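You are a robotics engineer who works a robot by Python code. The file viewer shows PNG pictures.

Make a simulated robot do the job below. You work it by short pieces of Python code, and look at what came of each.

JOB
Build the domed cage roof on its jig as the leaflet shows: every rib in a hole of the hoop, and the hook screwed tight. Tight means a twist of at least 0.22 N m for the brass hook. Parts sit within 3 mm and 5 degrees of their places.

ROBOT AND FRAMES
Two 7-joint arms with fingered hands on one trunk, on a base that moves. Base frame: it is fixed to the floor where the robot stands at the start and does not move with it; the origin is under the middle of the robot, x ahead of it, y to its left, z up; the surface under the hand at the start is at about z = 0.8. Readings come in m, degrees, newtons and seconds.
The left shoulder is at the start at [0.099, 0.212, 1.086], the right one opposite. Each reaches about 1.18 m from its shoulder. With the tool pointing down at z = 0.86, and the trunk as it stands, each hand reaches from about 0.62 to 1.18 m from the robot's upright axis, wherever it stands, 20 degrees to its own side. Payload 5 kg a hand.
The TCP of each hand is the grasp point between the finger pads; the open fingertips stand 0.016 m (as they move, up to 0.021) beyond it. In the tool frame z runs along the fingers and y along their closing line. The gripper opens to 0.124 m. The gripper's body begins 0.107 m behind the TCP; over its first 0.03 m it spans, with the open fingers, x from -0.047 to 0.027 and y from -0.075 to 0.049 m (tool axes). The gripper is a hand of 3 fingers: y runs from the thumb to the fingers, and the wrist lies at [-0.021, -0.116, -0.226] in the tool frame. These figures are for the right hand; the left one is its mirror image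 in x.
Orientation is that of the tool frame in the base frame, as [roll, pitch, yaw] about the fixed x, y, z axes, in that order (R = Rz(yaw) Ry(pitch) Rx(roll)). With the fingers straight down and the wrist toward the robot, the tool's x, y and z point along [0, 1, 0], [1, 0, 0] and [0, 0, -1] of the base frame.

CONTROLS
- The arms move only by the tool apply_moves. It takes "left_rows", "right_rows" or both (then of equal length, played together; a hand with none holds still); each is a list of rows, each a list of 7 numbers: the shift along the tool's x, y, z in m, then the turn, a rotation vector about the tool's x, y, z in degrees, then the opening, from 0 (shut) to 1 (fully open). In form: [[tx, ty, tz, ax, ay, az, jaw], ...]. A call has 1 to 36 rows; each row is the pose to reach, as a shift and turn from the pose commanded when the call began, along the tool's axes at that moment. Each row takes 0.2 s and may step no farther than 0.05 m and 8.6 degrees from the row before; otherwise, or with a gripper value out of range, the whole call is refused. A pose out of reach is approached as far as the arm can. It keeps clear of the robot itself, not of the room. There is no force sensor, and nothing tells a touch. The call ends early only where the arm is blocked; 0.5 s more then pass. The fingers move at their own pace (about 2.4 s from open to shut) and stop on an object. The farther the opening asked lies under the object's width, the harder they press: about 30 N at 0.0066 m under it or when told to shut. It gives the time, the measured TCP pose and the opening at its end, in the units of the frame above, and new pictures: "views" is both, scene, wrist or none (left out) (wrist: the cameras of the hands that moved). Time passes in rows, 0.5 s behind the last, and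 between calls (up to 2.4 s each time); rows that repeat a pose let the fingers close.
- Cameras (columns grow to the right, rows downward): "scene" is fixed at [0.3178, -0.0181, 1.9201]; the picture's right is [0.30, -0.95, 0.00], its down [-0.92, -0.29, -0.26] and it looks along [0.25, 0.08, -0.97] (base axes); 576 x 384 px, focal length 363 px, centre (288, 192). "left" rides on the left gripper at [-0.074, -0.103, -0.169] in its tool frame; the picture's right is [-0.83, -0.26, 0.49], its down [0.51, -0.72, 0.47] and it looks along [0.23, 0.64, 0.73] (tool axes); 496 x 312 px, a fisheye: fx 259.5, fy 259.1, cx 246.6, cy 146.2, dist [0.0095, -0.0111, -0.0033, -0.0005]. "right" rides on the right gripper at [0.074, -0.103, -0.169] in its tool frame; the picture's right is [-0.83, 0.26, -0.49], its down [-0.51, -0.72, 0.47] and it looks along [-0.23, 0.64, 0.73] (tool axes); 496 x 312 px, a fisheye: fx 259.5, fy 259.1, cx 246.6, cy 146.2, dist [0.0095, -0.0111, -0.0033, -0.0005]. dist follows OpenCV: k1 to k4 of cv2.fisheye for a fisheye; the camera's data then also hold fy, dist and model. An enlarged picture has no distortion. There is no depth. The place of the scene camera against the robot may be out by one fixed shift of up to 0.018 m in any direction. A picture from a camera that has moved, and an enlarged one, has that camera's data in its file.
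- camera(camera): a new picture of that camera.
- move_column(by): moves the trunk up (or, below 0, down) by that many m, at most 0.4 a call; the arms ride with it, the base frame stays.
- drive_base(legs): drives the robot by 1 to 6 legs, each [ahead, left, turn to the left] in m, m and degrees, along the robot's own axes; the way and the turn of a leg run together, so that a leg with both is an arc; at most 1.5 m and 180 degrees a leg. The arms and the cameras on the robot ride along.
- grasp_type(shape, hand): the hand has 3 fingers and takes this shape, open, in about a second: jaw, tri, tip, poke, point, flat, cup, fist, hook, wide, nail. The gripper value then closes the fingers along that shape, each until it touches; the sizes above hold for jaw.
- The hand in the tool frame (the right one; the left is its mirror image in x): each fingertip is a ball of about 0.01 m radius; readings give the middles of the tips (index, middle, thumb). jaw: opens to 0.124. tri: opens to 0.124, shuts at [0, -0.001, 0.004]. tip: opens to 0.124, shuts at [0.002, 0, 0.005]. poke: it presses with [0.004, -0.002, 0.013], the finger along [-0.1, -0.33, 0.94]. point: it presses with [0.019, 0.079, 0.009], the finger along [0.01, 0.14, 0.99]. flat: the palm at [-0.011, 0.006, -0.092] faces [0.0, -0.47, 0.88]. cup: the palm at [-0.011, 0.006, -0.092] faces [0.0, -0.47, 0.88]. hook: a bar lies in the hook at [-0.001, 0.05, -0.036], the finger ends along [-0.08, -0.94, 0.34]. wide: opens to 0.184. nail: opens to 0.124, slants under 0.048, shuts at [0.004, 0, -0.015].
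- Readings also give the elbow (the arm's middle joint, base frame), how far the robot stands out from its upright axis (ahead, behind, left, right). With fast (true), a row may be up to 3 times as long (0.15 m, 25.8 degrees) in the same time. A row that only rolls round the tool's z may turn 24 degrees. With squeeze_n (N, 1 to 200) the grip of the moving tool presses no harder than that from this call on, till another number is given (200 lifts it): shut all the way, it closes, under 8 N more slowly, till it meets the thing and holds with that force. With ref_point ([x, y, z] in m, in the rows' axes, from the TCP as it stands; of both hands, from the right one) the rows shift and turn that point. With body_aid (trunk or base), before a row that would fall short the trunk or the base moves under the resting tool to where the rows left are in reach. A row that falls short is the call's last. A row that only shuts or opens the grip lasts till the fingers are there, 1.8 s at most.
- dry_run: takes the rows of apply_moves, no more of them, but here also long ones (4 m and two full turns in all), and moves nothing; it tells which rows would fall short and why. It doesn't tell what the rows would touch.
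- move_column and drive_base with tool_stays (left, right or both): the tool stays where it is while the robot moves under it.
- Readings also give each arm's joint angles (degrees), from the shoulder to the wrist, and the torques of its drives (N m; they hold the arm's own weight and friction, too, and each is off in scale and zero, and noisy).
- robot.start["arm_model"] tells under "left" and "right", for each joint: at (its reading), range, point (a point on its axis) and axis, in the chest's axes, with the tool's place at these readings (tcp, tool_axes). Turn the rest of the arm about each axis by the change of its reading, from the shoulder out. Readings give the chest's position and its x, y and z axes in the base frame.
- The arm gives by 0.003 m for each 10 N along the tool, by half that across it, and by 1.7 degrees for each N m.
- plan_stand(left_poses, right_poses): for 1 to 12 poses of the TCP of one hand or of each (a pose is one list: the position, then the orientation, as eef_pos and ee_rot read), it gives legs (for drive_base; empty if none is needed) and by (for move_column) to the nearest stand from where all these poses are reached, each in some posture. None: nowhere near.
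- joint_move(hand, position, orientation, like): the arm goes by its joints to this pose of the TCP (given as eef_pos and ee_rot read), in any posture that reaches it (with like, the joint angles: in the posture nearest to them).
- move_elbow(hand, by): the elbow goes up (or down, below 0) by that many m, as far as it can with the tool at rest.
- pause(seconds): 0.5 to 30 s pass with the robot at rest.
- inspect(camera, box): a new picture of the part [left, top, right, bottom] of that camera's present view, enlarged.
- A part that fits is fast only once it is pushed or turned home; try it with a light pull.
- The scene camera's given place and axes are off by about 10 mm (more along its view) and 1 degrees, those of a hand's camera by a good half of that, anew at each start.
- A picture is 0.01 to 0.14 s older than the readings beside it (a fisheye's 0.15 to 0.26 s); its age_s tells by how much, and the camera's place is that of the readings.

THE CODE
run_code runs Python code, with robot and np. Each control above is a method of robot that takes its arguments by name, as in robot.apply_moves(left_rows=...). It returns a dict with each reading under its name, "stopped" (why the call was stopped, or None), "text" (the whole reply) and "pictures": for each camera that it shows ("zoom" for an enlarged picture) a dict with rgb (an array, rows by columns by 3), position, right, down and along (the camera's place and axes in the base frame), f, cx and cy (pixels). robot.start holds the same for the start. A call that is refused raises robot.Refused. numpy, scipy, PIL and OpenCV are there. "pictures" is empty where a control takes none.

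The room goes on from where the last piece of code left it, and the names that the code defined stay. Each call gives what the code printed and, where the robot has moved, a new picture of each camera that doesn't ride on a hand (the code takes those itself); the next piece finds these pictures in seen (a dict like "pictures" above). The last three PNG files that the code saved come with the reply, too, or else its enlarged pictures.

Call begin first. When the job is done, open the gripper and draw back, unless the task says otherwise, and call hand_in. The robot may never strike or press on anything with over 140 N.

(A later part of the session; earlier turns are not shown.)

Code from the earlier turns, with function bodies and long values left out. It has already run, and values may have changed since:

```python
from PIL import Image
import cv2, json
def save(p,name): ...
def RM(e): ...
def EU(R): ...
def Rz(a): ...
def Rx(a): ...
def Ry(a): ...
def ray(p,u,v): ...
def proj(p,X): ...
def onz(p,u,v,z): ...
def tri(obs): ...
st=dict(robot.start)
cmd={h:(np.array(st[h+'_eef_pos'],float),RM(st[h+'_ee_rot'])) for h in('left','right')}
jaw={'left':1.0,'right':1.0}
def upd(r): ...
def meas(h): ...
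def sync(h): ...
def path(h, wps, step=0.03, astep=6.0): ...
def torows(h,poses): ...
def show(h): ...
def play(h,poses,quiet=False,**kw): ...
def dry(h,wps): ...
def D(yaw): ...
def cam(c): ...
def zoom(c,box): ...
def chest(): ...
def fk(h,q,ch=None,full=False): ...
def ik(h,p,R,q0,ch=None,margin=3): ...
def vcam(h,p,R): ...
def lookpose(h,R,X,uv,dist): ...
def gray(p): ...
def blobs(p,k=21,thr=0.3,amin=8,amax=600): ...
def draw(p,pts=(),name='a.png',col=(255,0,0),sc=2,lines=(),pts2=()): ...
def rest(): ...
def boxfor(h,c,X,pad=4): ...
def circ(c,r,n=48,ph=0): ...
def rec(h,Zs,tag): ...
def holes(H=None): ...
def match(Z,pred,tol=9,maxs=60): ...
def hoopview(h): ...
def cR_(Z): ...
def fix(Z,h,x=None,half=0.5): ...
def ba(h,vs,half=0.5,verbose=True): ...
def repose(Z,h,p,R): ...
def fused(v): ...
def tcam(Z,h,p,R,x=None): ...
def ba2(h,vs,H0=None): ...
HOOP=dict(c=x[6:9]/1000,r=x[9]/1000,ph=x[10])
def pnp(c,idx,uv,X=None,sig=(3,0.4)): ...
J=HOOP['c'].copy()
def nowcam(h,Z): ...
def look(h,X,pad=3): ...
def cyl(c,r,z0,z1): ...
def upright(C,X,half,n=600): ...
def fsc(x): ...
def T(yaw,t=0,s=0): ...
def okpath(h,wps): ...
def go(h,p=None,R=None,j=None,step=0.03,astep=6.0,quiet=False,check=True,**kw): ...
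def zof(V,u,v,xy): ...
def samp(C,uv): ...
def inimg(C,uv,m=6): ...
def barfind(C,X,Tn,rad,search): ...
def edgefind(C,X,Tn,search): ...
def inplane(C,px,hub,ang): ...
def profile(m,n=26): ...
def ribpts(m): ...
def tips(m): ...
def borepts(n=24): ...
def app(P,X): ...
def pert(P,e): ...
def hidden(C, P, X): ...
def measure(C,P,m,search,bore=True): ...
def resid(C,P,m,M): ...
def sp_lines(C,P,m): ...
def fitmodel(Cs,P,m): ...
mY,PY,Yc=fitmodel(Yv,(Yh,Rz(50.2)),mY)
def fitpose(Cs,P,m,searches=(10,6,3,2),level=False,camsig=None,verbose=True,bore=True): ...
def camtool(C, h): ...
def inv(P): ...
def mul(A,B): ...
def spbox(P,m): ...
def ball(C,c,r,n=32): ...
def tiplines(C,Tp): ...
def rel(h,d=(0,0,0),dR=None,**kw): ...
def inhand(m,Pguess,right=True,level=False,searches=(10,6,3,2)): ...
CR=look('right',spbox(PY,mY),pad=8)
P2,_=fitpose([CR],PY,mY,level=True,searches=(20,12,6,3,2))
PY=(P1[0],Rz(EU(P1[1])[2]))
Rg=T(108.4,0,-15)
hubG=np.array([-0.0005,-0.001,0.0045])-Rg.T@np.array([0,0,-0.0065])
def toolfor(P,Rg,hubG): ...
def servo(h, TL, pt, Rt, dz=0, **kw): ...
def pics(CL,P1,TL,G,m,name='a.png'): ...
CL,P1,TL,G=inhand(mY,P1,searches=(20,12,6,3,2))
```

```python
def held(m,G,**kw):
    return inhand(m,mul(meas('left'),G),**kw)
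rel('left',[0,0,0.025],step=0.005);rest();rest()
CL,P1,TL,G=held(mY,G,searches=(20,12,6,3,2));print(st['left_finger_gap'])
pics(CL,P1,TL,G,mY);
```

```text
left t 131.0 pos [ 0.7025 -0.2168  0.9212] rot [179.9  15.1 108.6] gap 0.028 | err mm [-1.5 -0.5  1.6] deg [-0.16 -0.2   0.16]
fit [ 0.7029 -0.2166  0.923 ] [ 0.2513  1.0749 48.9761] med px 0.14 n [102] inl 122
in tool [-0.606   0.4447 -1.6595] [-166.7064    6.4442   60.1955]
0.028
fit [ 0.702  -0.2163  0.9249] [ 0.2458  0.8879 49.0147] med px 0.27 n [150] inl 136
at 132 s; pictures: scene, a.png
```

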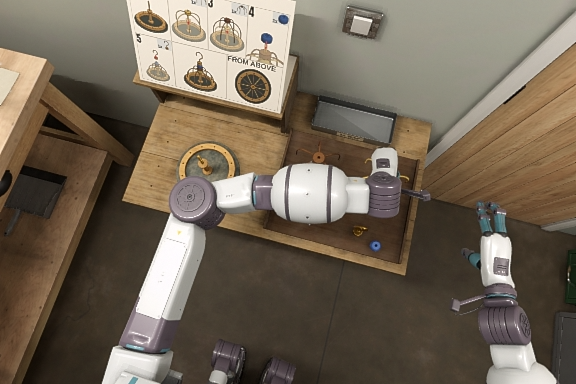

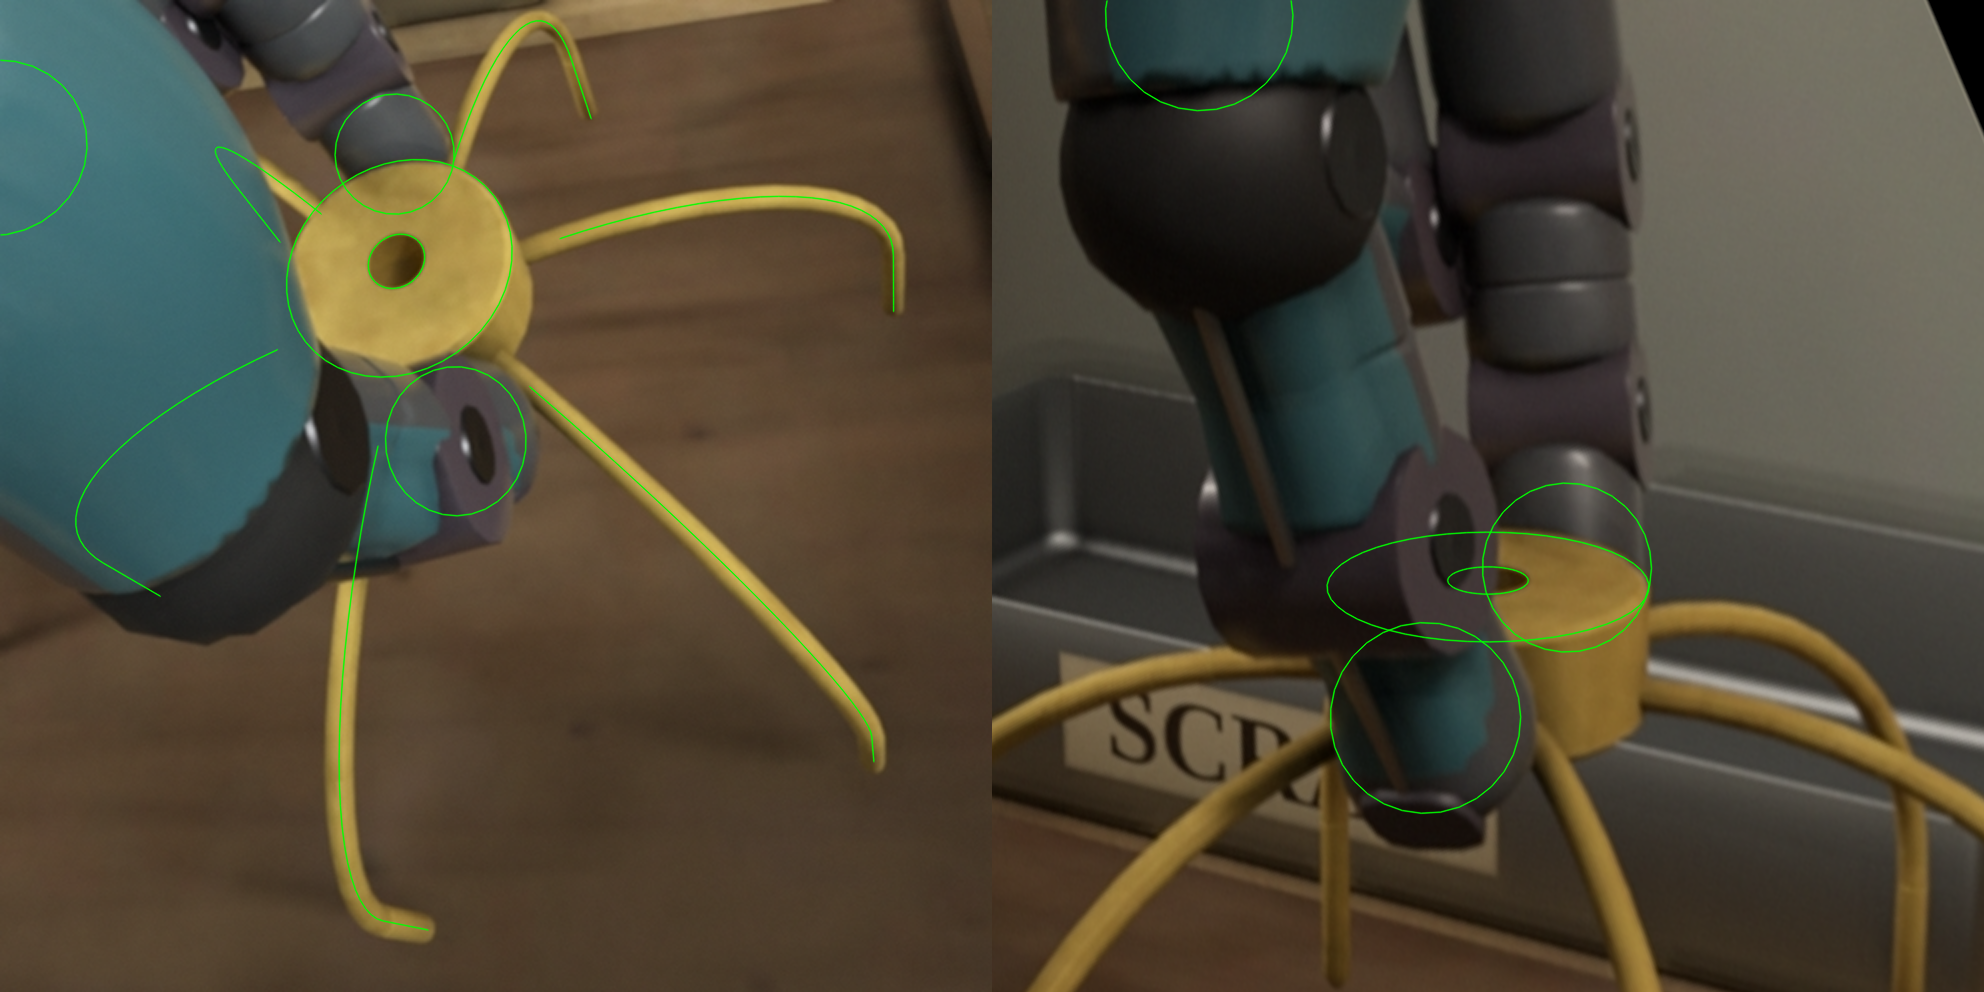

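```python
def place(Pt,G): return mul(Pt,inv(G))
rel('left',[0,0,0.135],step=0.015);rest()
CL,P1,TL,G=held(mY,G,searches=(20,12,6,3,2))
YAWY=HOOP['ph']+30
pt,Rt=place((np.array([J[0],J[1],1.06]),Rz(YAWY)),G)
go('left',[0.59,0.02,1.06],Rt,step=0.02);go('left',pt,Rt,step=0.02);rest();rest()
CL,P1,TL,G=held(mY,G,searches=(20,12,6,3,2));print(st['left_finger_gap'],st['left_joint angles'],st['left_elbow'])
draw(CL,lines=sp_lines(CL,P1,mY));save(cam('left'),'b.png')
```

```text
left t 134.3 pos [ 0.7025 -0.2167  1.0569] rot [179.9  15.  108.6] gap 0.028 | err mm [-1.5 -0.4  2.3] deg [-0.07 -0.17  0.16]
fit [ 0.7031 -0.2175  1.0594] [ 0.3067  1.4865 50.8594] med px 0.21 n [101] inl 104
in tool [-1.2511  0.3055 -1.5681] [-166.9571    6.4882   58.3106]
left t 138.1 pos [0.5886 0.0152 1.0587] rot [178.5  14.7  90.7] gap 0.0278 | err mm [-1.4 -4.8 -1.3] deg [-0.23 -0.03  0.3 ]
left t 141.8 pos [0.5745 0.3286 1.0609] rot [178.5  14.7  90.7] gap 0.0281 | err mm [-3.4  0.1  2.7] deg [-0.23 -0.03  0.3 ]
fit [0.5745 0.3278 1.0636] [-0.0374 -0.3875 32.1371] med px 0.2 n [104] inl 107
in tool [-0.6678  0.5205 -1.4408] [-166.6727    6.7014   59.4707]
0.0281 [121.4, 70.8, -59.1, 112.6, 81.8, -77.5, 47.1] [0.1371, 0.652, 1.0831]
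at 143 s; pictures: scene, a.png, b.png
```

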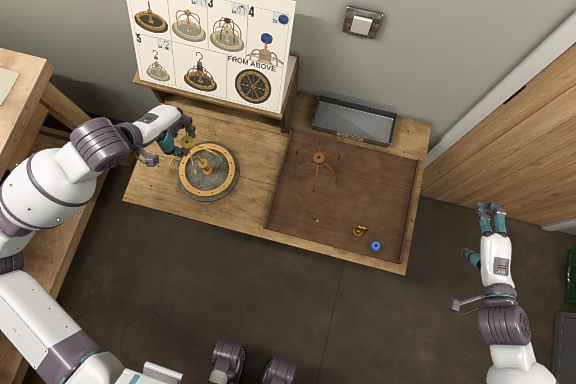

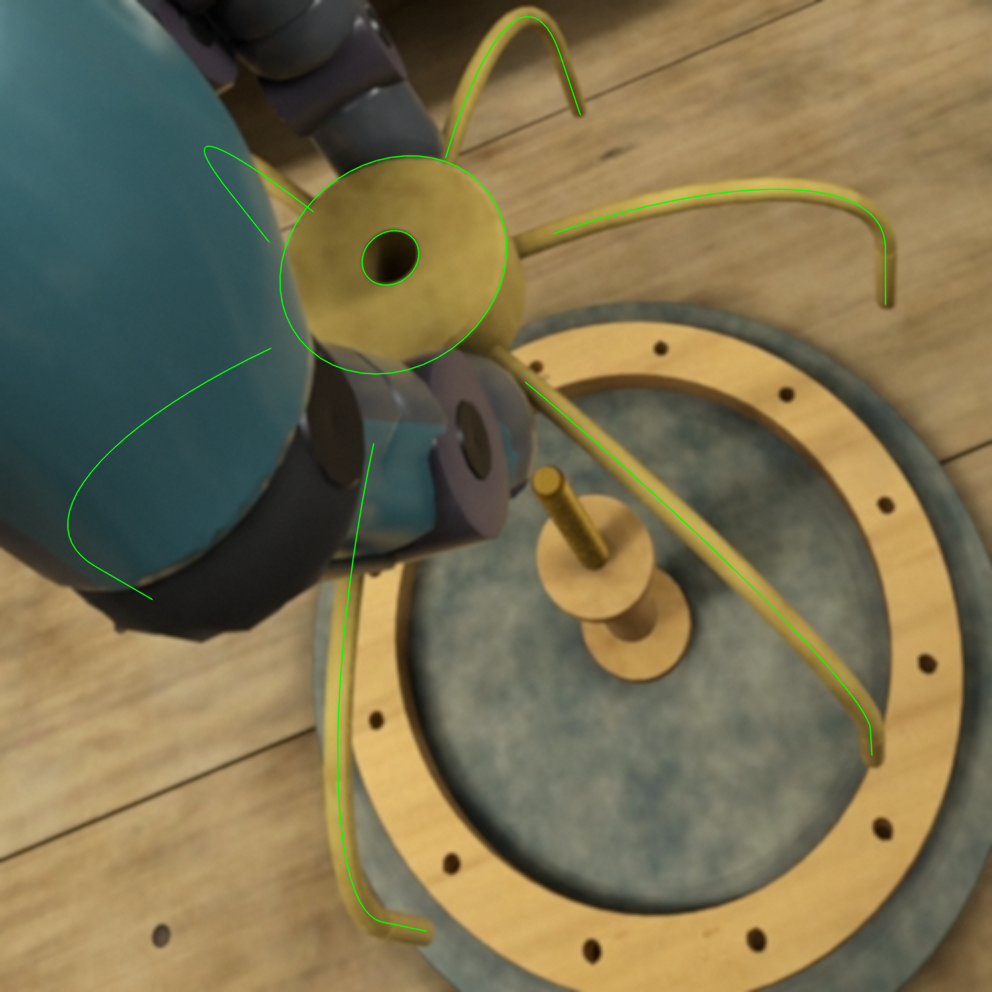

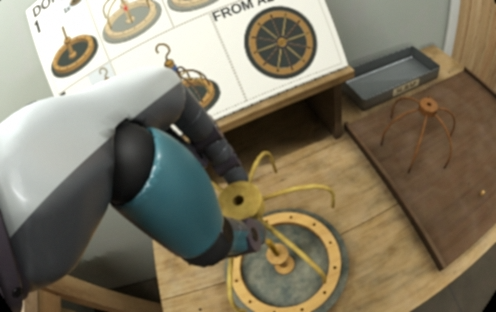

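```python
go('right',j=0.1,check=False)
go('right',[0.55,-0.42,1.05],T(98,30))
go('right',[0.53,0.0,1.05],T(105,30));print(st['right_joint angles'],st['right_elbow'])
Xj=np.array([J[0],J[1],.87])
for yaw in(105,120,135):
  for t,s in((30,0),(40,0),(35,15)):
    R=T(yaw,t,s);p=lookpose('right',R,Xj,(110,170),.33);c=vcam('right',p,R)['position']
    d=Xj-c
    print(yaw,t,s,p,'cam',c,'az,el',np.round(np.degrees([np.arctan2(d[1],d[0]),np.arcsin(-d[2]/.33)])),okpath('right',[(p,R,.1)])[1][:90].split('\n')[0])
```

```text
right t 145.7 pos [ 0.5978 -0.4621  0.9897] rot [141.9   0.3  98. ] gap 0.0102 | err mm [-2.2 -2.1 -0.3] deg [-0.28 -0.14  0.  ]
right t 147.3 pos [ 0.5491 -0.4221  1.0493] rot [149.9   0.2  97.8] gap 0.0125 | err mm [-0.9 -2.1 -0.7] deg [-0.18 -0.13 -0.2 ]
right t 151.4 pos [ 0.529  -0.      1.0507] rot [149.9   0.1 104.9] gap 0.0125 | err mm [-1.  -0.   0.7] deg [-0.07 -0.12 -0.1 ]
[145.1, 43.6, -93.7, 135.3, -141.0, 75.8, -92.8] [0.3, -0.5179, 1.2028]
105 30 0 [0.5339 0.1813 0.9775] cam [0.3478 0.2073 1.0734] az,el [28. 38.] every row is in reach
105 40 0 [0.5171 0.1768 0.9619] cam [0.3175 0.1992 1.0262] az,el [26. 28.] every row is in reach
105 35 15 [0.5541 0.1555 0.9388] cam [0.3653 0.1328 1.03  ] az,el [42. 29.] right hand would fall short: row 2 (row 2: joint 5 at its end (1 is at the shoulder); shor
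120 30 0 [0.5733 0.1748 0.9775] cam [0.3869 0.1518 1.0734] az,el [43. 38.] every row is in reach
120 40 0 [0.5582 0.1661 0.9619] cam [0.3596 0.1361 1.0262] az,el [41. 28.] right hand would fall short: row 2 (row 2: joint 5 at its end (1 is at the shoulder); shor
120 35 15 [0.5995 0.1552 0.9388] cam [0.423  0.0844 1.03  ] az,el [57. 29.] every row is in reach
135 30 0 [0.6131 0.1788 0.9775] cam [0.4389 0.1083 1.0734] az,el [58. 38.] every row is in reach
135 40 0 [0.6007 0.1665 0.9619] cam [0.4167 0.086  1.0262] az,el [56. 28.] every row is in reach
135 35 15 [0.6434 0.1666 0.9388] cam [0.4913 0.0525 1.03  ] az,el [72. 29.] every row is in reach
at 151 s; pictures: scene
```

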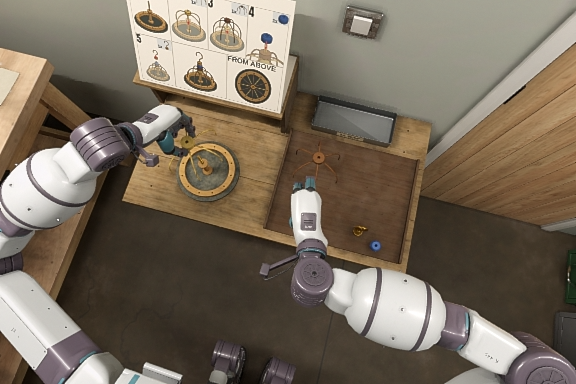

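```python
ROBS=T(135,40,12);POBS=lookpose('right',ROBS,Xj,(110,165),.34);print(POBS,POBS+ROBS@[-.021,-.116,-.226],vcam('right',POBS,ROBS)['position'])
go('right',POBS+[-0.02,-0.02,0.06],ROBS);go('right',POBS,ROBS,step=.02);print(st['right_joint angles'],st['right_elbow'])
def matchholes(C,tol=7):
    pred=proj(C,holes());b=blobs(C,k=31,amax=900);b=b[(b[:,3]/b[:,4]<3.2)]
    # expected size of each hole
    ex=np.array([cv2.contourArea(proj(C,circ(x,.0025,16)).astype(np.float32)) for x in holes()])
    best=None
    for i in range(12):
        for j in range(len(b)):
            s=b[j,:2]-pred[i]
            if np.linalg.norm(s)>20: continue
            d=np.linalg.norm((pred+s)[:,None]-b[None,:,:2],axis=2).min(1);sc=np.minimum(d,4).sum()
            if best is None or sc<best[0]: best=(sc,s)
    d=np.linalg.norm((pred+best[1])[:,None]-b[None,:,:2],axis=2);k=d.argmin(1);ra=b[k,2]/ex
    ok=(d.min(1)<3.5)&inimg(C,pred,10);med=np.median(ra[ok]);ok&=(np.abs(ra/med-1)<0.2)
    return np.nonzero(ok)[0],b[k[ok],:2]
def onhoop(C,verbose=True):
    idx,uv=matchholes(C)
    while True:
        C2,e,rm=pnp(C,idx,uv,sig=(1.0,0.15));r=np.linalg.norm(proj(C2,holes()[idx])-uv,axis=1)
        if r.max()<0.45 or len(idx)<=3: break
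        k=np.arange(len(idx))!=r.argmax();idx,uv=idx[k],uv[k]
    if verbose: print('hoop',idx,e,round(rm,2))
    C2['huv']=uv;return C2
def both(m,G,searches=(14,8,4,2),pic='a.png'):
    Pg=mul(meas('left'),G);X=np.vstack([spbox(Pg,m),circ(J,.087)])
    CL=onhoop(look('left',X,pad=2));CR=onhoop(look('right',X,pad=2))
    Pg=mul(camtool(CL,'left'),G)
    P1,_=fitpose([CL],Pg,m,searches=searches);P2,_=fitpose([CR],P1,m,searches=(8,4,2))
    P,_=fitpose([CL,CR],P1,m,searches=(5,3,2))
    TL=camtool(CL,'left');G=mul(inv(TL),P);print('in tool',G[0]*1000,EU(G[1]))
    report(P,m)
    if pic: Image.fromarray(np.hstack([draw(C,C['huv'],name=None,lines=sp_lines(C,P,m)) for C in(CL,CR)])).save(pic)
    return CL,CR,P,TL,G
def report(P,m):
    hb=app(P,np.array([0,0,-.016]));t=app(P,tips(m));H=holes();e=np.array([x-H[np.linalg.norm((H-x)[:,:2],axis=1).argmin()] for x in t])*1000
    print('hub top z %.4f'%P[0][2],'hub bottom off',np.round((hb-J)[:2]*1000,2),'rot',EU(P[1]),'\ntip errs x',np.round(e[:,0],1),'y',np.round(e[:,1],1),'z',np.round(e[:,2],1))
def drive(TL,G,z,yaw,**kw):
    pt,Rt=place((np.array([J[0],J[1],z]),Rz(yaw)),G);return servo('left',TL,pt,Rt,**kw)
drive(TL,G,0.9443+0.016+0.012,YAWY,step=0.012);rest();rest()
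CL,CR,P,TL,G=both(mY,G)
```

```text
[0.6292 0.1511 0.9378] [ 0.5157 -0.058   1.0292] [0.466  0.0394 1.011 ]
right t 153.8 pos [0.6098 0.1304 0.9951] rot [139.4  -9.  142.4] gap 0.0125 | err mm [ 0.6 -0.7 -2.7] deg [-0.12 -0.12 -0.38]
right t 155.5 pos [0.6303 0.1514 0.9359] rot [139.6  -9.  142.4] gap 0.0126 | err mm [ 1.1  0.3 -1.9] deg [-0.28  0.   -0.34]
[116.0, 36.3, -84.4, 109.4, -148.2, 23.1, -118.9] [0.3489, -0.4676, 1.0146]
left t 157.7 pos [0.5792 0.3297 0.9694] rot [178.6  14.6  91.5] gap 0.0284 | err mm [-2.3  1.3  2.5] deg [ 0.05 -0.28  0.19]
hoop [ 3  5  6  7  8  9 10] [-0.5223  0.0996 -0.1511  0.0004 -0.0107  0.0029] 0.04
hoop [ 0  1  3  5  6  7  8  9 10 11] [-0.6062  0.6931  0.9213 -0.0367 -0.1198  0.007 ] 0.07
fit [0.5801 0.3293 0.9705] [-0.0602 -0.2941 32.9549] med px 0.2 n [104] inl 117
fit [0.5793 0.3291 0.9713] [-0.3268 -0.7971 32.9458] med px 0.21 n [145] inl 144
fit [0.5796 0.3291 0.9713] [-0.1095 -0.6753 32.9661] med px 0.27 n [108, 144] inl 242
in tool [-0.8646 -0.056  -2.0102] [-166.8051    7.0379   59.6243]
hub top z 0.9713 hub bottom off [1.6  1.43] rot [-0.1095 -0.6753 32.9661] 
tip errs x [2.4 2.5 2.4 2.4 2.3 2.4] y [1.7 1.8 1.9 1.9 1.8 1.7] z [59.4 58.8 57.8 57.5 58.1 59.1]
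at 159 s; pictures: scene, a.png
```

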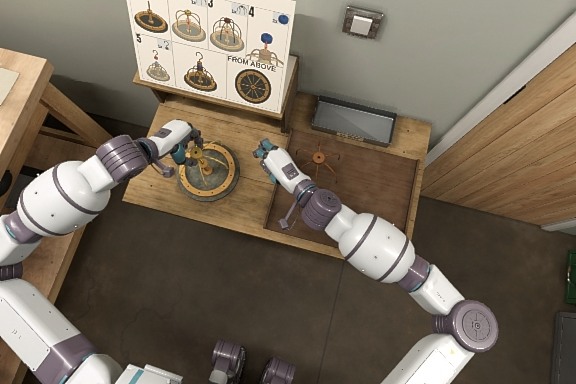

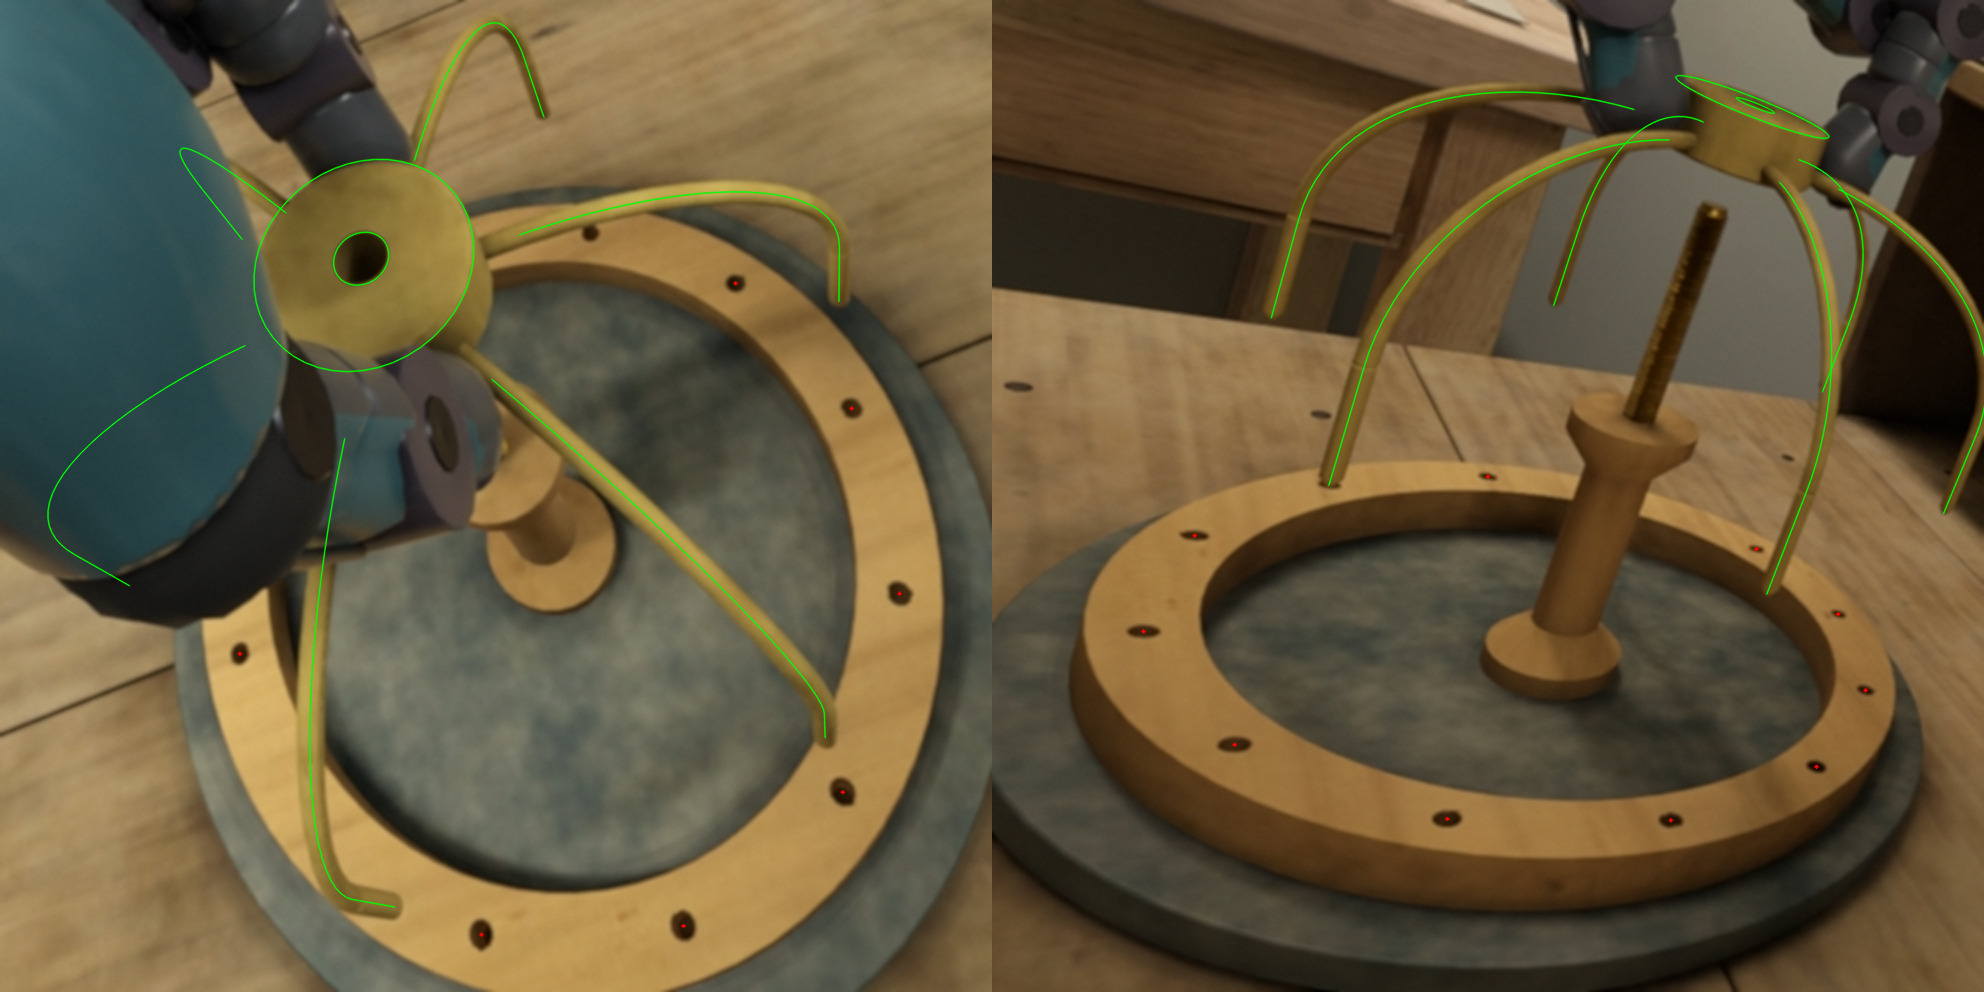

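```python
ZT=0.9443
drive(TL,G,ZT+0.016+0.004,YAWY,step=0.003);rest()
CL,CR,P,TL,G=both(mY,G,pic=None)
drive(TL,G,ZT+0.016+0.002,YAWY,step=0.003);rest()
CL,CR,P,TL,G=both(mY,G,pic=None)
def close(P,m,CR,name='a.png',zc=None,half=.03):
    c=np.array([J[0],J[1],zc or P[0][2]-.012]);Z=look('right',cyl(c,half,c[2]-half*.7,c[2]+half*.7))
    for k in('position','right','down','along'): Z[k]=CR[k]
    V=upright(Z,c,half,800)
    ls=[proj(V,app(P,np.vstack([c_,c_[:1]]))) for c_ in(circ([0,0,0],.018),circ([0,0,-.016],.018),circ([0,0,-.016],.0045))]+[proj(V,circ([J[0],J[1],ZT-.001],.004))]
    return draw(V,name=name,sc=1,lines=ls)
close(P,mY,CR);
```

```text
left t 159.6 pos [0.5791 0.327  0.961 ] rot [179.7  14.9  91.8] gap 0.0284 | err mm [-1.  -0.1  1.1] deg [-0.    0.15  0.15]
hoop [ 3  4  5  6  7  8  9 10] [-0.7503  1.1107 -0.1056  0.0101  0.0595  0.013 ] 0.09
hoop [ 0  1  3  5  6  7  8  9 10 11] [-0.5802  0.6146  0.9453 -0.0378 -0.1398  0.0144] 0.09
fit [0.5786 0.3272 0.9629] [ 0.2308  0.6738 32.9336] med px 0.22 n [109] inl 123
fit [0.5779 0.327  0.9636] [-0.0499  0.272  32.954 ] med px 0.28 n [148] inl 133
fit [0.5781 0.327  0.9636] [ 0.1524  0.3144 32.9568] med px 0.31 n [110, 150] inl 231
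in tool [-0.8322 -0.066  -2.034 ] [-166.8248    7.0277   59.6003]
hub top z 0.9636 hub bottom off [-0.17 -0.75] rot [ 0.1524  0.3144 32.9568] 
tip errs x [-0.6 -0.5 -0.6 -0.7 -0.7 -0.7] y [-0.9 -0.8 -0.7 -0.7 -0.8 -0.9] z [50.3 50.7 51.1 51.2 50.8 50.3]
left t 160.5 pos [0.578  0.3284 0.96  ] rot [179.2  14.8  91.6] gap 0.0284 | err mm [-2.2  0.6  1.3] deg [0.07 0.02 0.01]
hoop [ 3  5  6  7  8  9 10] [-0.4216  0.0691  0.141   0.0266 -0.0099  0.0235] 0.04
hoop [ 0  1  3  5  6  7  8  9 11] [-0.5585  0.8369  1.0376 -0.0294 -0.1414  0.0239] 0.09
fit [0.5788 0.3282 0.9619] [ 0.0684  0.1941 32.915 ] med px 0.19 n [105] inl 121
fit [0.5779 0.328  0.9626] [-0.1534 -0.2595 32.9474] med px 0.2 n [143] inl 139
fit [0.5783 0.3281 0.9625] [ 0.0462 -0.0696 32.9437] med px 0.29 n [109, 142] inl 231
in tool [-0.7567  0.0373 -1.8327] [-166.7989    6.9457   59.5938]
hub top z 0.9625 hub bottom off [0.17 0.36] rot [ 0.0462 -0.0696 32.9437] 
tip errs x [0.3 0.3 0.3 0.1 0.1 0.2] y [0.4 0.5 0.6 0.6 0.5 0.4] z [49.8 49.8 49.7 49.6 49.6 49.7]
at 161 s; pictures: scene, a.png
```

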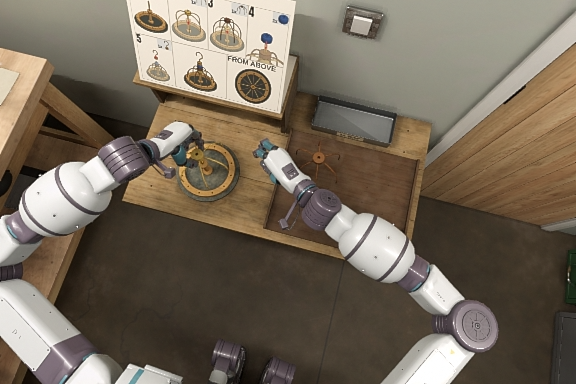

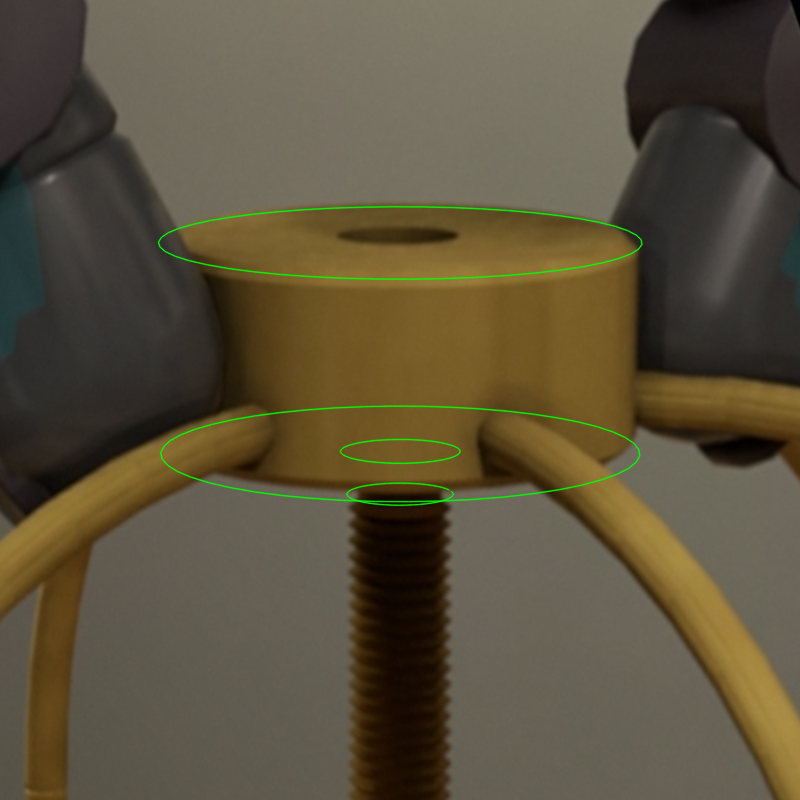

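```python
drive(TL,G,0.952,YAWY,step=0.0015);rest()
CL,CR,P,TL,G=both(mY,G,pic=None)
close(P,mY,CR);
```

```text
left t 162.7 pos [0.5788 0.3272 0.9501] rot [179.2  14.8  91.7] gap 0.0285 | err mm [-1.2 -0.3  1.9] deg [ 0.14 -0.02  0.03]
hoop [ 3  4  5  6  7  8  9 10 11] [-0.3976  0.7499  0.3432  0.0564 -0.0416  0.0773] 0.11
hoop [ 0  1  3  5  6  7  8  9 10 11] [-0.5947  0.6885  0.9864 -0.0382 -0.1281  0.0129] 0.09
fit [0.5791 0.3282 0.9508] [ 0.1027  0.0571 32.9047] med px 0.19 n [107] inl 114
fit [0.5785 0.3281 0.9516] [-0.0144 -0.4083 32.9422] med px 0.22 n [146] inl 137
fit [0.5786 0.328  0.9515] [ 0.0372 -0.2957 32.9205] med px 0.27 n [109, 145] inl 232
in tool [-0.8274 -0.0756 -1.9962] [-166.8411    7.0675   59.6347]
hub top z 0.9515 hub bottom off [0.5  0.32] rot [ 0.0372 -0.2957 32.9205] 
tip errs x [0.9 0.9 0.9 0.7 0.6 0.7] y [0.4 0.6 0.7 0.7 0.6 0.4] z [39.1 38.9 38.5 38.3 38.4 38.8]
at 163 s; pictures: scene, a.png
```

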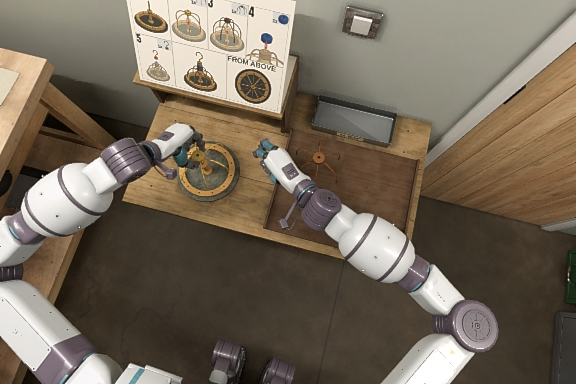

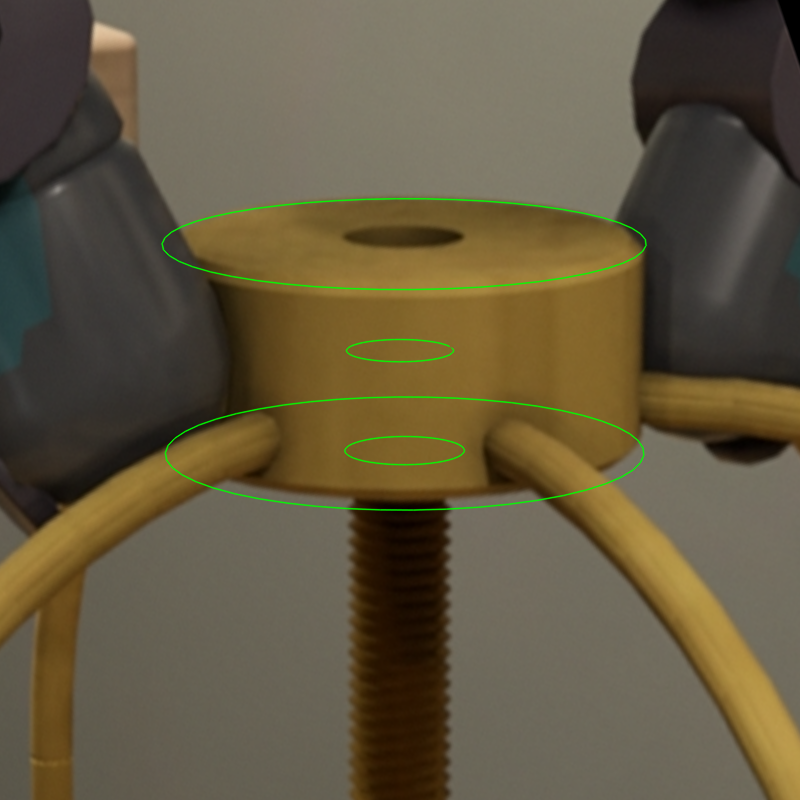

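```python
drive(TL,G,0.933,YAWY,step=0.003);rest()
CL,CR,P,TL,G=both(mY,G,pic=None)
drive(TL,G,0.917,YAWY,step=0.003);rest()
CL,CR,P,TL,G=both(mY,G,pic='b.png')
close(P,mY,CR,zc=.935,half=.04);
```

```text
left t 164.9 pos [0.578  0.3272 0.9307] rot [179.6  15.   91.7] gap 0.0285 | err mm [-1.6 -0.   1. ] deg [ 0.12  0.14 -0.18]
hoop [ 4  5  6  8  9 11] [-0.6214  0.2641 -0.5388  0.0311 -0.0822  0.0156] 0.06
hoop [ 3  5  6  7  8  9 10 11] [-0.61    0.5678  0.8614 -0.0608 -0.117   0.0077] 0.06
fit [0.578  0.3276 0.9332] [ 0.1688  0.3705 32.8876] med px 0.18 n [110] inl 108
fit [0.5777 0.3272 0.9339] [ 0.2351 -0.0038 32.882 ] med px 0.19 n [144] inl 136
fit [0.5777 0.3274 0.9337] [ 0.1683  0.1244 32.8712] med px 0.23 n [111, 145] inl 233
in tool [-0.9236 -0.1394 -2.013 ] [-166.7754    7.1185   59.7159]
hub top z 0.9337 hub bottom off [-0.46 -0.27] rot [ 0.1683  0.1244 32.8712] 
tip errs x [-0.6 -0.5 -0.6 -0.8 -0.9 -0.8] y [-0.4 -0.2  0.   0.  -0.2 -0.4] z [20.7 21.  21.2 21.  20.8 20.6]
left t 167.0 pos [0.5782 0.3261 0.9136] rot [179.6  15.4  92.1] gap 0.0285 | err mm [-1.8 -1.4  0.6] deg [-0.2   0.32  0.07]
hoop [4 6 8] [-0.9965  0.1485 -0.0218  0.0097 -0.0761  0.0223] 0.06
hoop [ 0  4  6  8 10] [-0.9343  0.7152  0.8143 -0.0175 -0.0639 -0.006 ] 0.09
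fit [0.579  0.3277 0.9159] [-0.2677  0.5399 33.2932] med px 0.2 n [105] inl 109
fit [0.5788 0.328  0.9163] [-0.4024  0.4356 33.2345] med px 0.15 n [138] inl 138
fit [0.5787 0.3276 0.9164] [-0.2511  0.3222 33.2704] med px 0.22 n [104, 139] inl 229
in tool [-0.831 -0.154 -2.024] [-166.7407    7.0759   59.7856]
hub top z 0.9164 hub bottom off [ 0.5  -0.26] rot [-0.2511  0.3222 33.2704] 
tip errs x [ 0.1 -0.   0.2  0.5  0.7  0.5] y [-0.5 -0.8 -1.1 -1.1 -0.7 -0.5] z [3.1 3.1 3.5 4.  4.1 3.7]
at 168 s; pictures: scene, b.png, a.png
```

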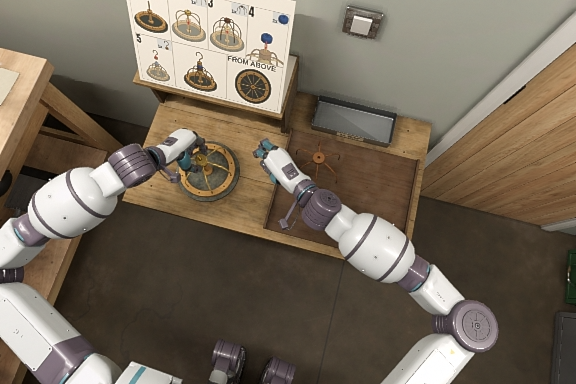

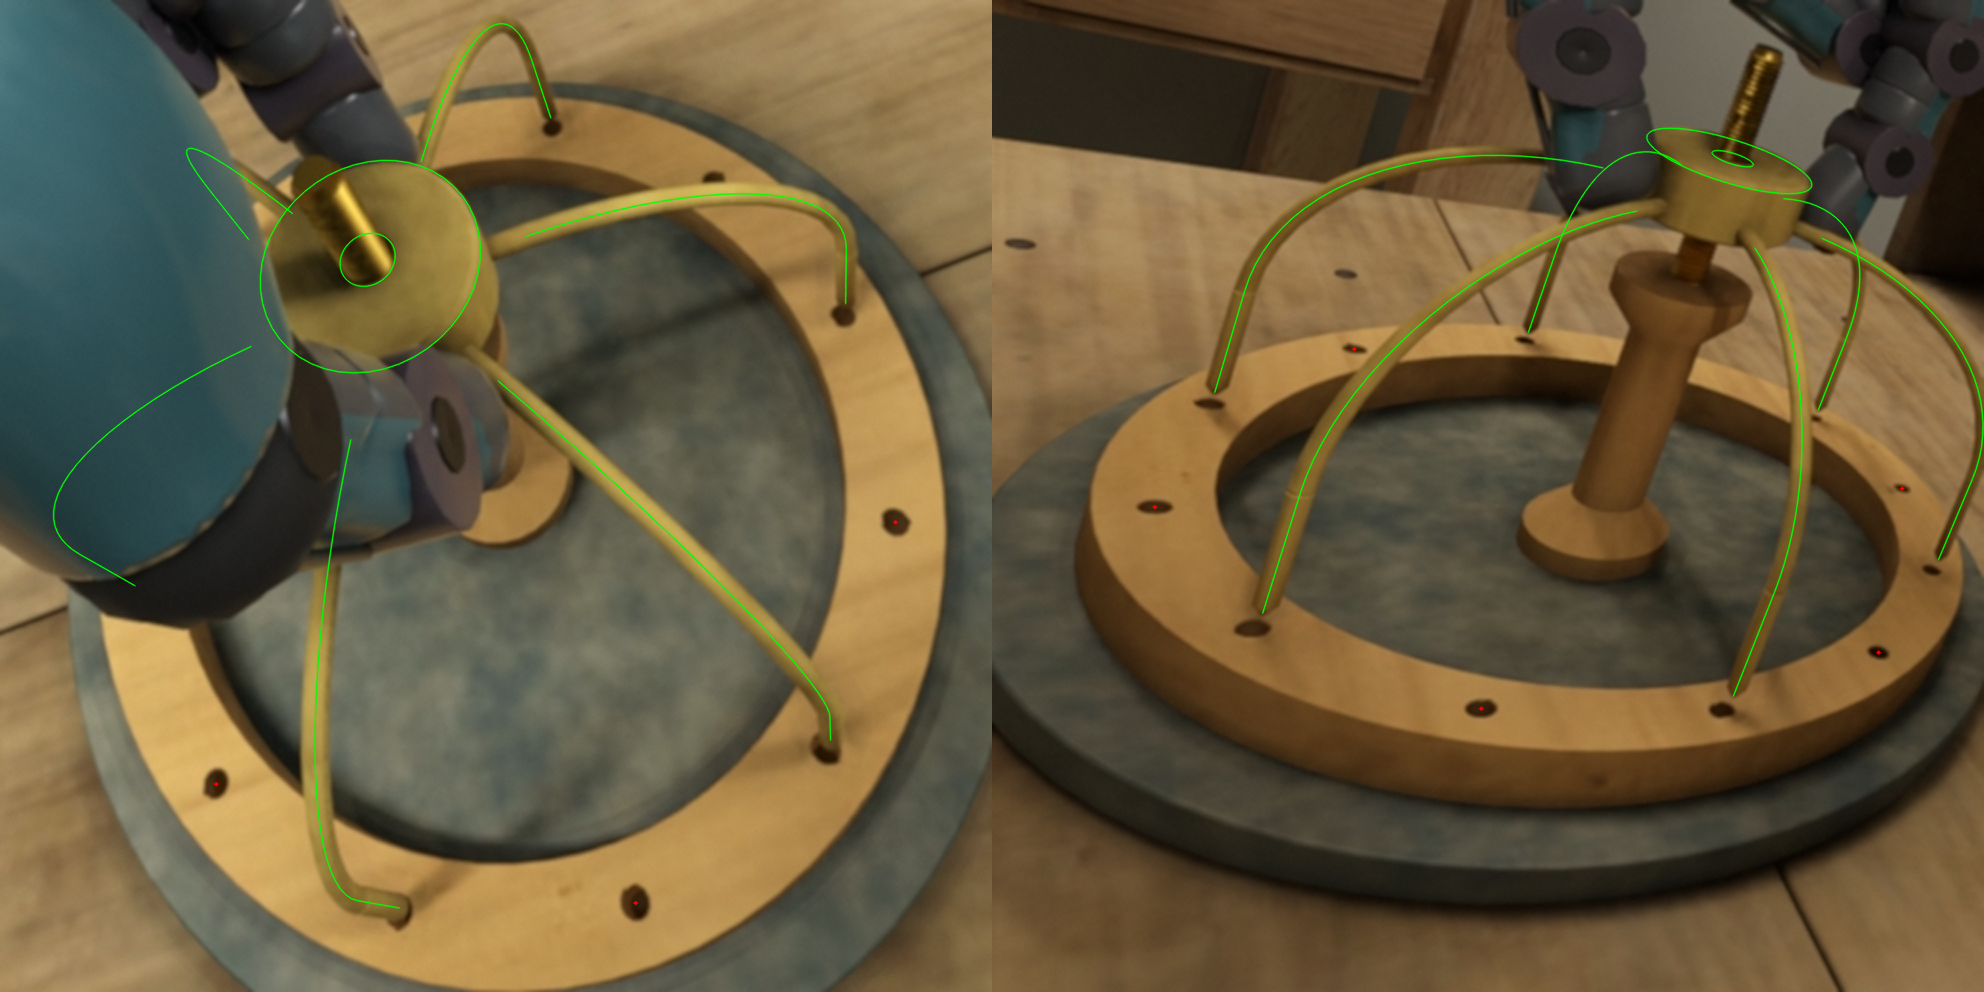

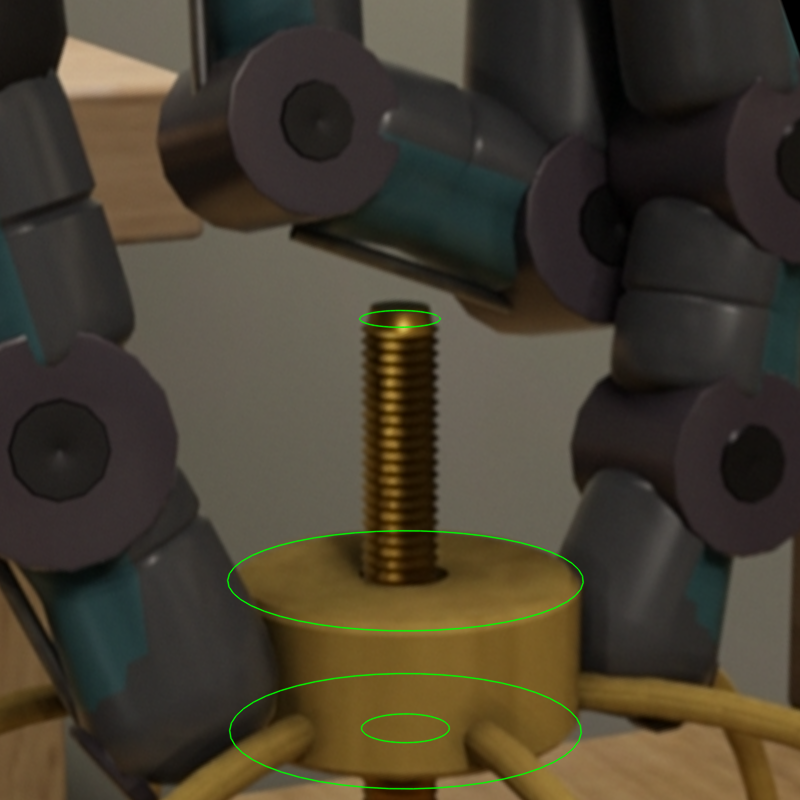

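```python
def tiperr(P,m):
    t=app(P,tips(m));H=holes();return np.array([x-H[np.linalg.norm((H-x)[:,:2],axis=1).argmin()] for x in t])*1000
for it in range(4):
    drive(TL,G,0.9145,YAWY,step=0.003);rest()
    CL,CR,P,TL,G=both(mY,G,pic=None,searches=(8,4,2))
    e=tiperr(P,mY);mx=np.linalg.norm(e[:,:2],axis=1).max();print('max',mx)
    if mx<0.55: break
if mx<0.7:
    rel('left',[0,0,-0.006],step=0.001);rest()
    CL,CR,P,TL,G=both(mY,G,pic='b.png',searches=(8,4,2))
```

```text
left t 168.0 pos [0.5789 0.3274 0.9127] rot [179.1  14.8  91.7] gap 0.0285 | err mm [-0.6 -0.3  1.7] deg [ 0.03 -0.01  0.05]
hoop [ 4  6  8 10] [-0.7296  0.2909 -0.1239 -0.027  -0.0167  0.057 ] 0.06
hoop [0 4 6 8] [-0.9848  0.6911  0.8304 -0.022  -0.063  -0.0155] 0.09
fit [0.5783 0.3276 0.9148] [ 0.1195 -0.0173 32.7571] med px 0.24 n [107] inl 107
fit [0.5778 0.3279 0.9153] [-0.1009 -0.2507 32.7473] med px 0.14 n [140] inl 140
fit [0.5779 0.3275 0.9153] [ 0.1077 -0.2532 32.7553] med px 0.21 n [105, 144] inl 225
in tool [-0.7913 -0.1119 -2.0073] [-166.73      7.0558   59.7856]
hub top z 0.9153 hub bottom off [-0.24 -0.19] rot [ 0.1077 -0.2532 32.7553] 
tip errs x [ 0.2  0.3  0.1 -0.2 -0.4 -0.2] y [-0.2  0.1  0.4  0.4  0.1 -0.2] z [2.9 2.8 2.5 2.2 2.2 2.6]
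max 0.48588137774015683
left t 170.0 pos [0.5785 0.3277 0.9063] rot [179.1  14.8  91.6] gap 0.0285 | err mm [-1.   0.   1.3] deg [ 0.03 -0.01 -0.05]
hoop [ 4  6  8 10] [-0.895   0.0292 -0.4221  0.0169 -0.0241  0.0153] 0.05
hoop [0 4 6 8] [-1.0031  0.7921  0.9328 -0.015  -0.0771  0.0021] 0.1
fit [0.5783 0.3277 0.9084] [ 0.0311  0.0046 32.7647] med px 0.19 n [106] inl 105
fit [0.578  0.3281 0.9087] [-0.1074 -0.0518 32.7454] med px 0.17 n [141] inl 134
fit [0.578  0.3276 0.9089] [ 0.0602 -0.1373 32.7659] med px 0.22 n [104, 140] inl 222
in tool [-0.6944  0.0247 -1.8499] [-166.7414    6.9316   59.7469]
hub top z 0.9089 hub bottom off [-0.17 -0.11] rot [ 0.0602 -0.1373 32.7659] 
tip errs x [ 0.1  0.3  0.1 -0.3 -0.4 -0.2] y [-0.3  0.1  0.4  0.4  0.  -0.3] z [-3.7 -3.8 -3.9 -4.1 -4.1 -3.9]
at 171 s; pictures: scene, b.png
```

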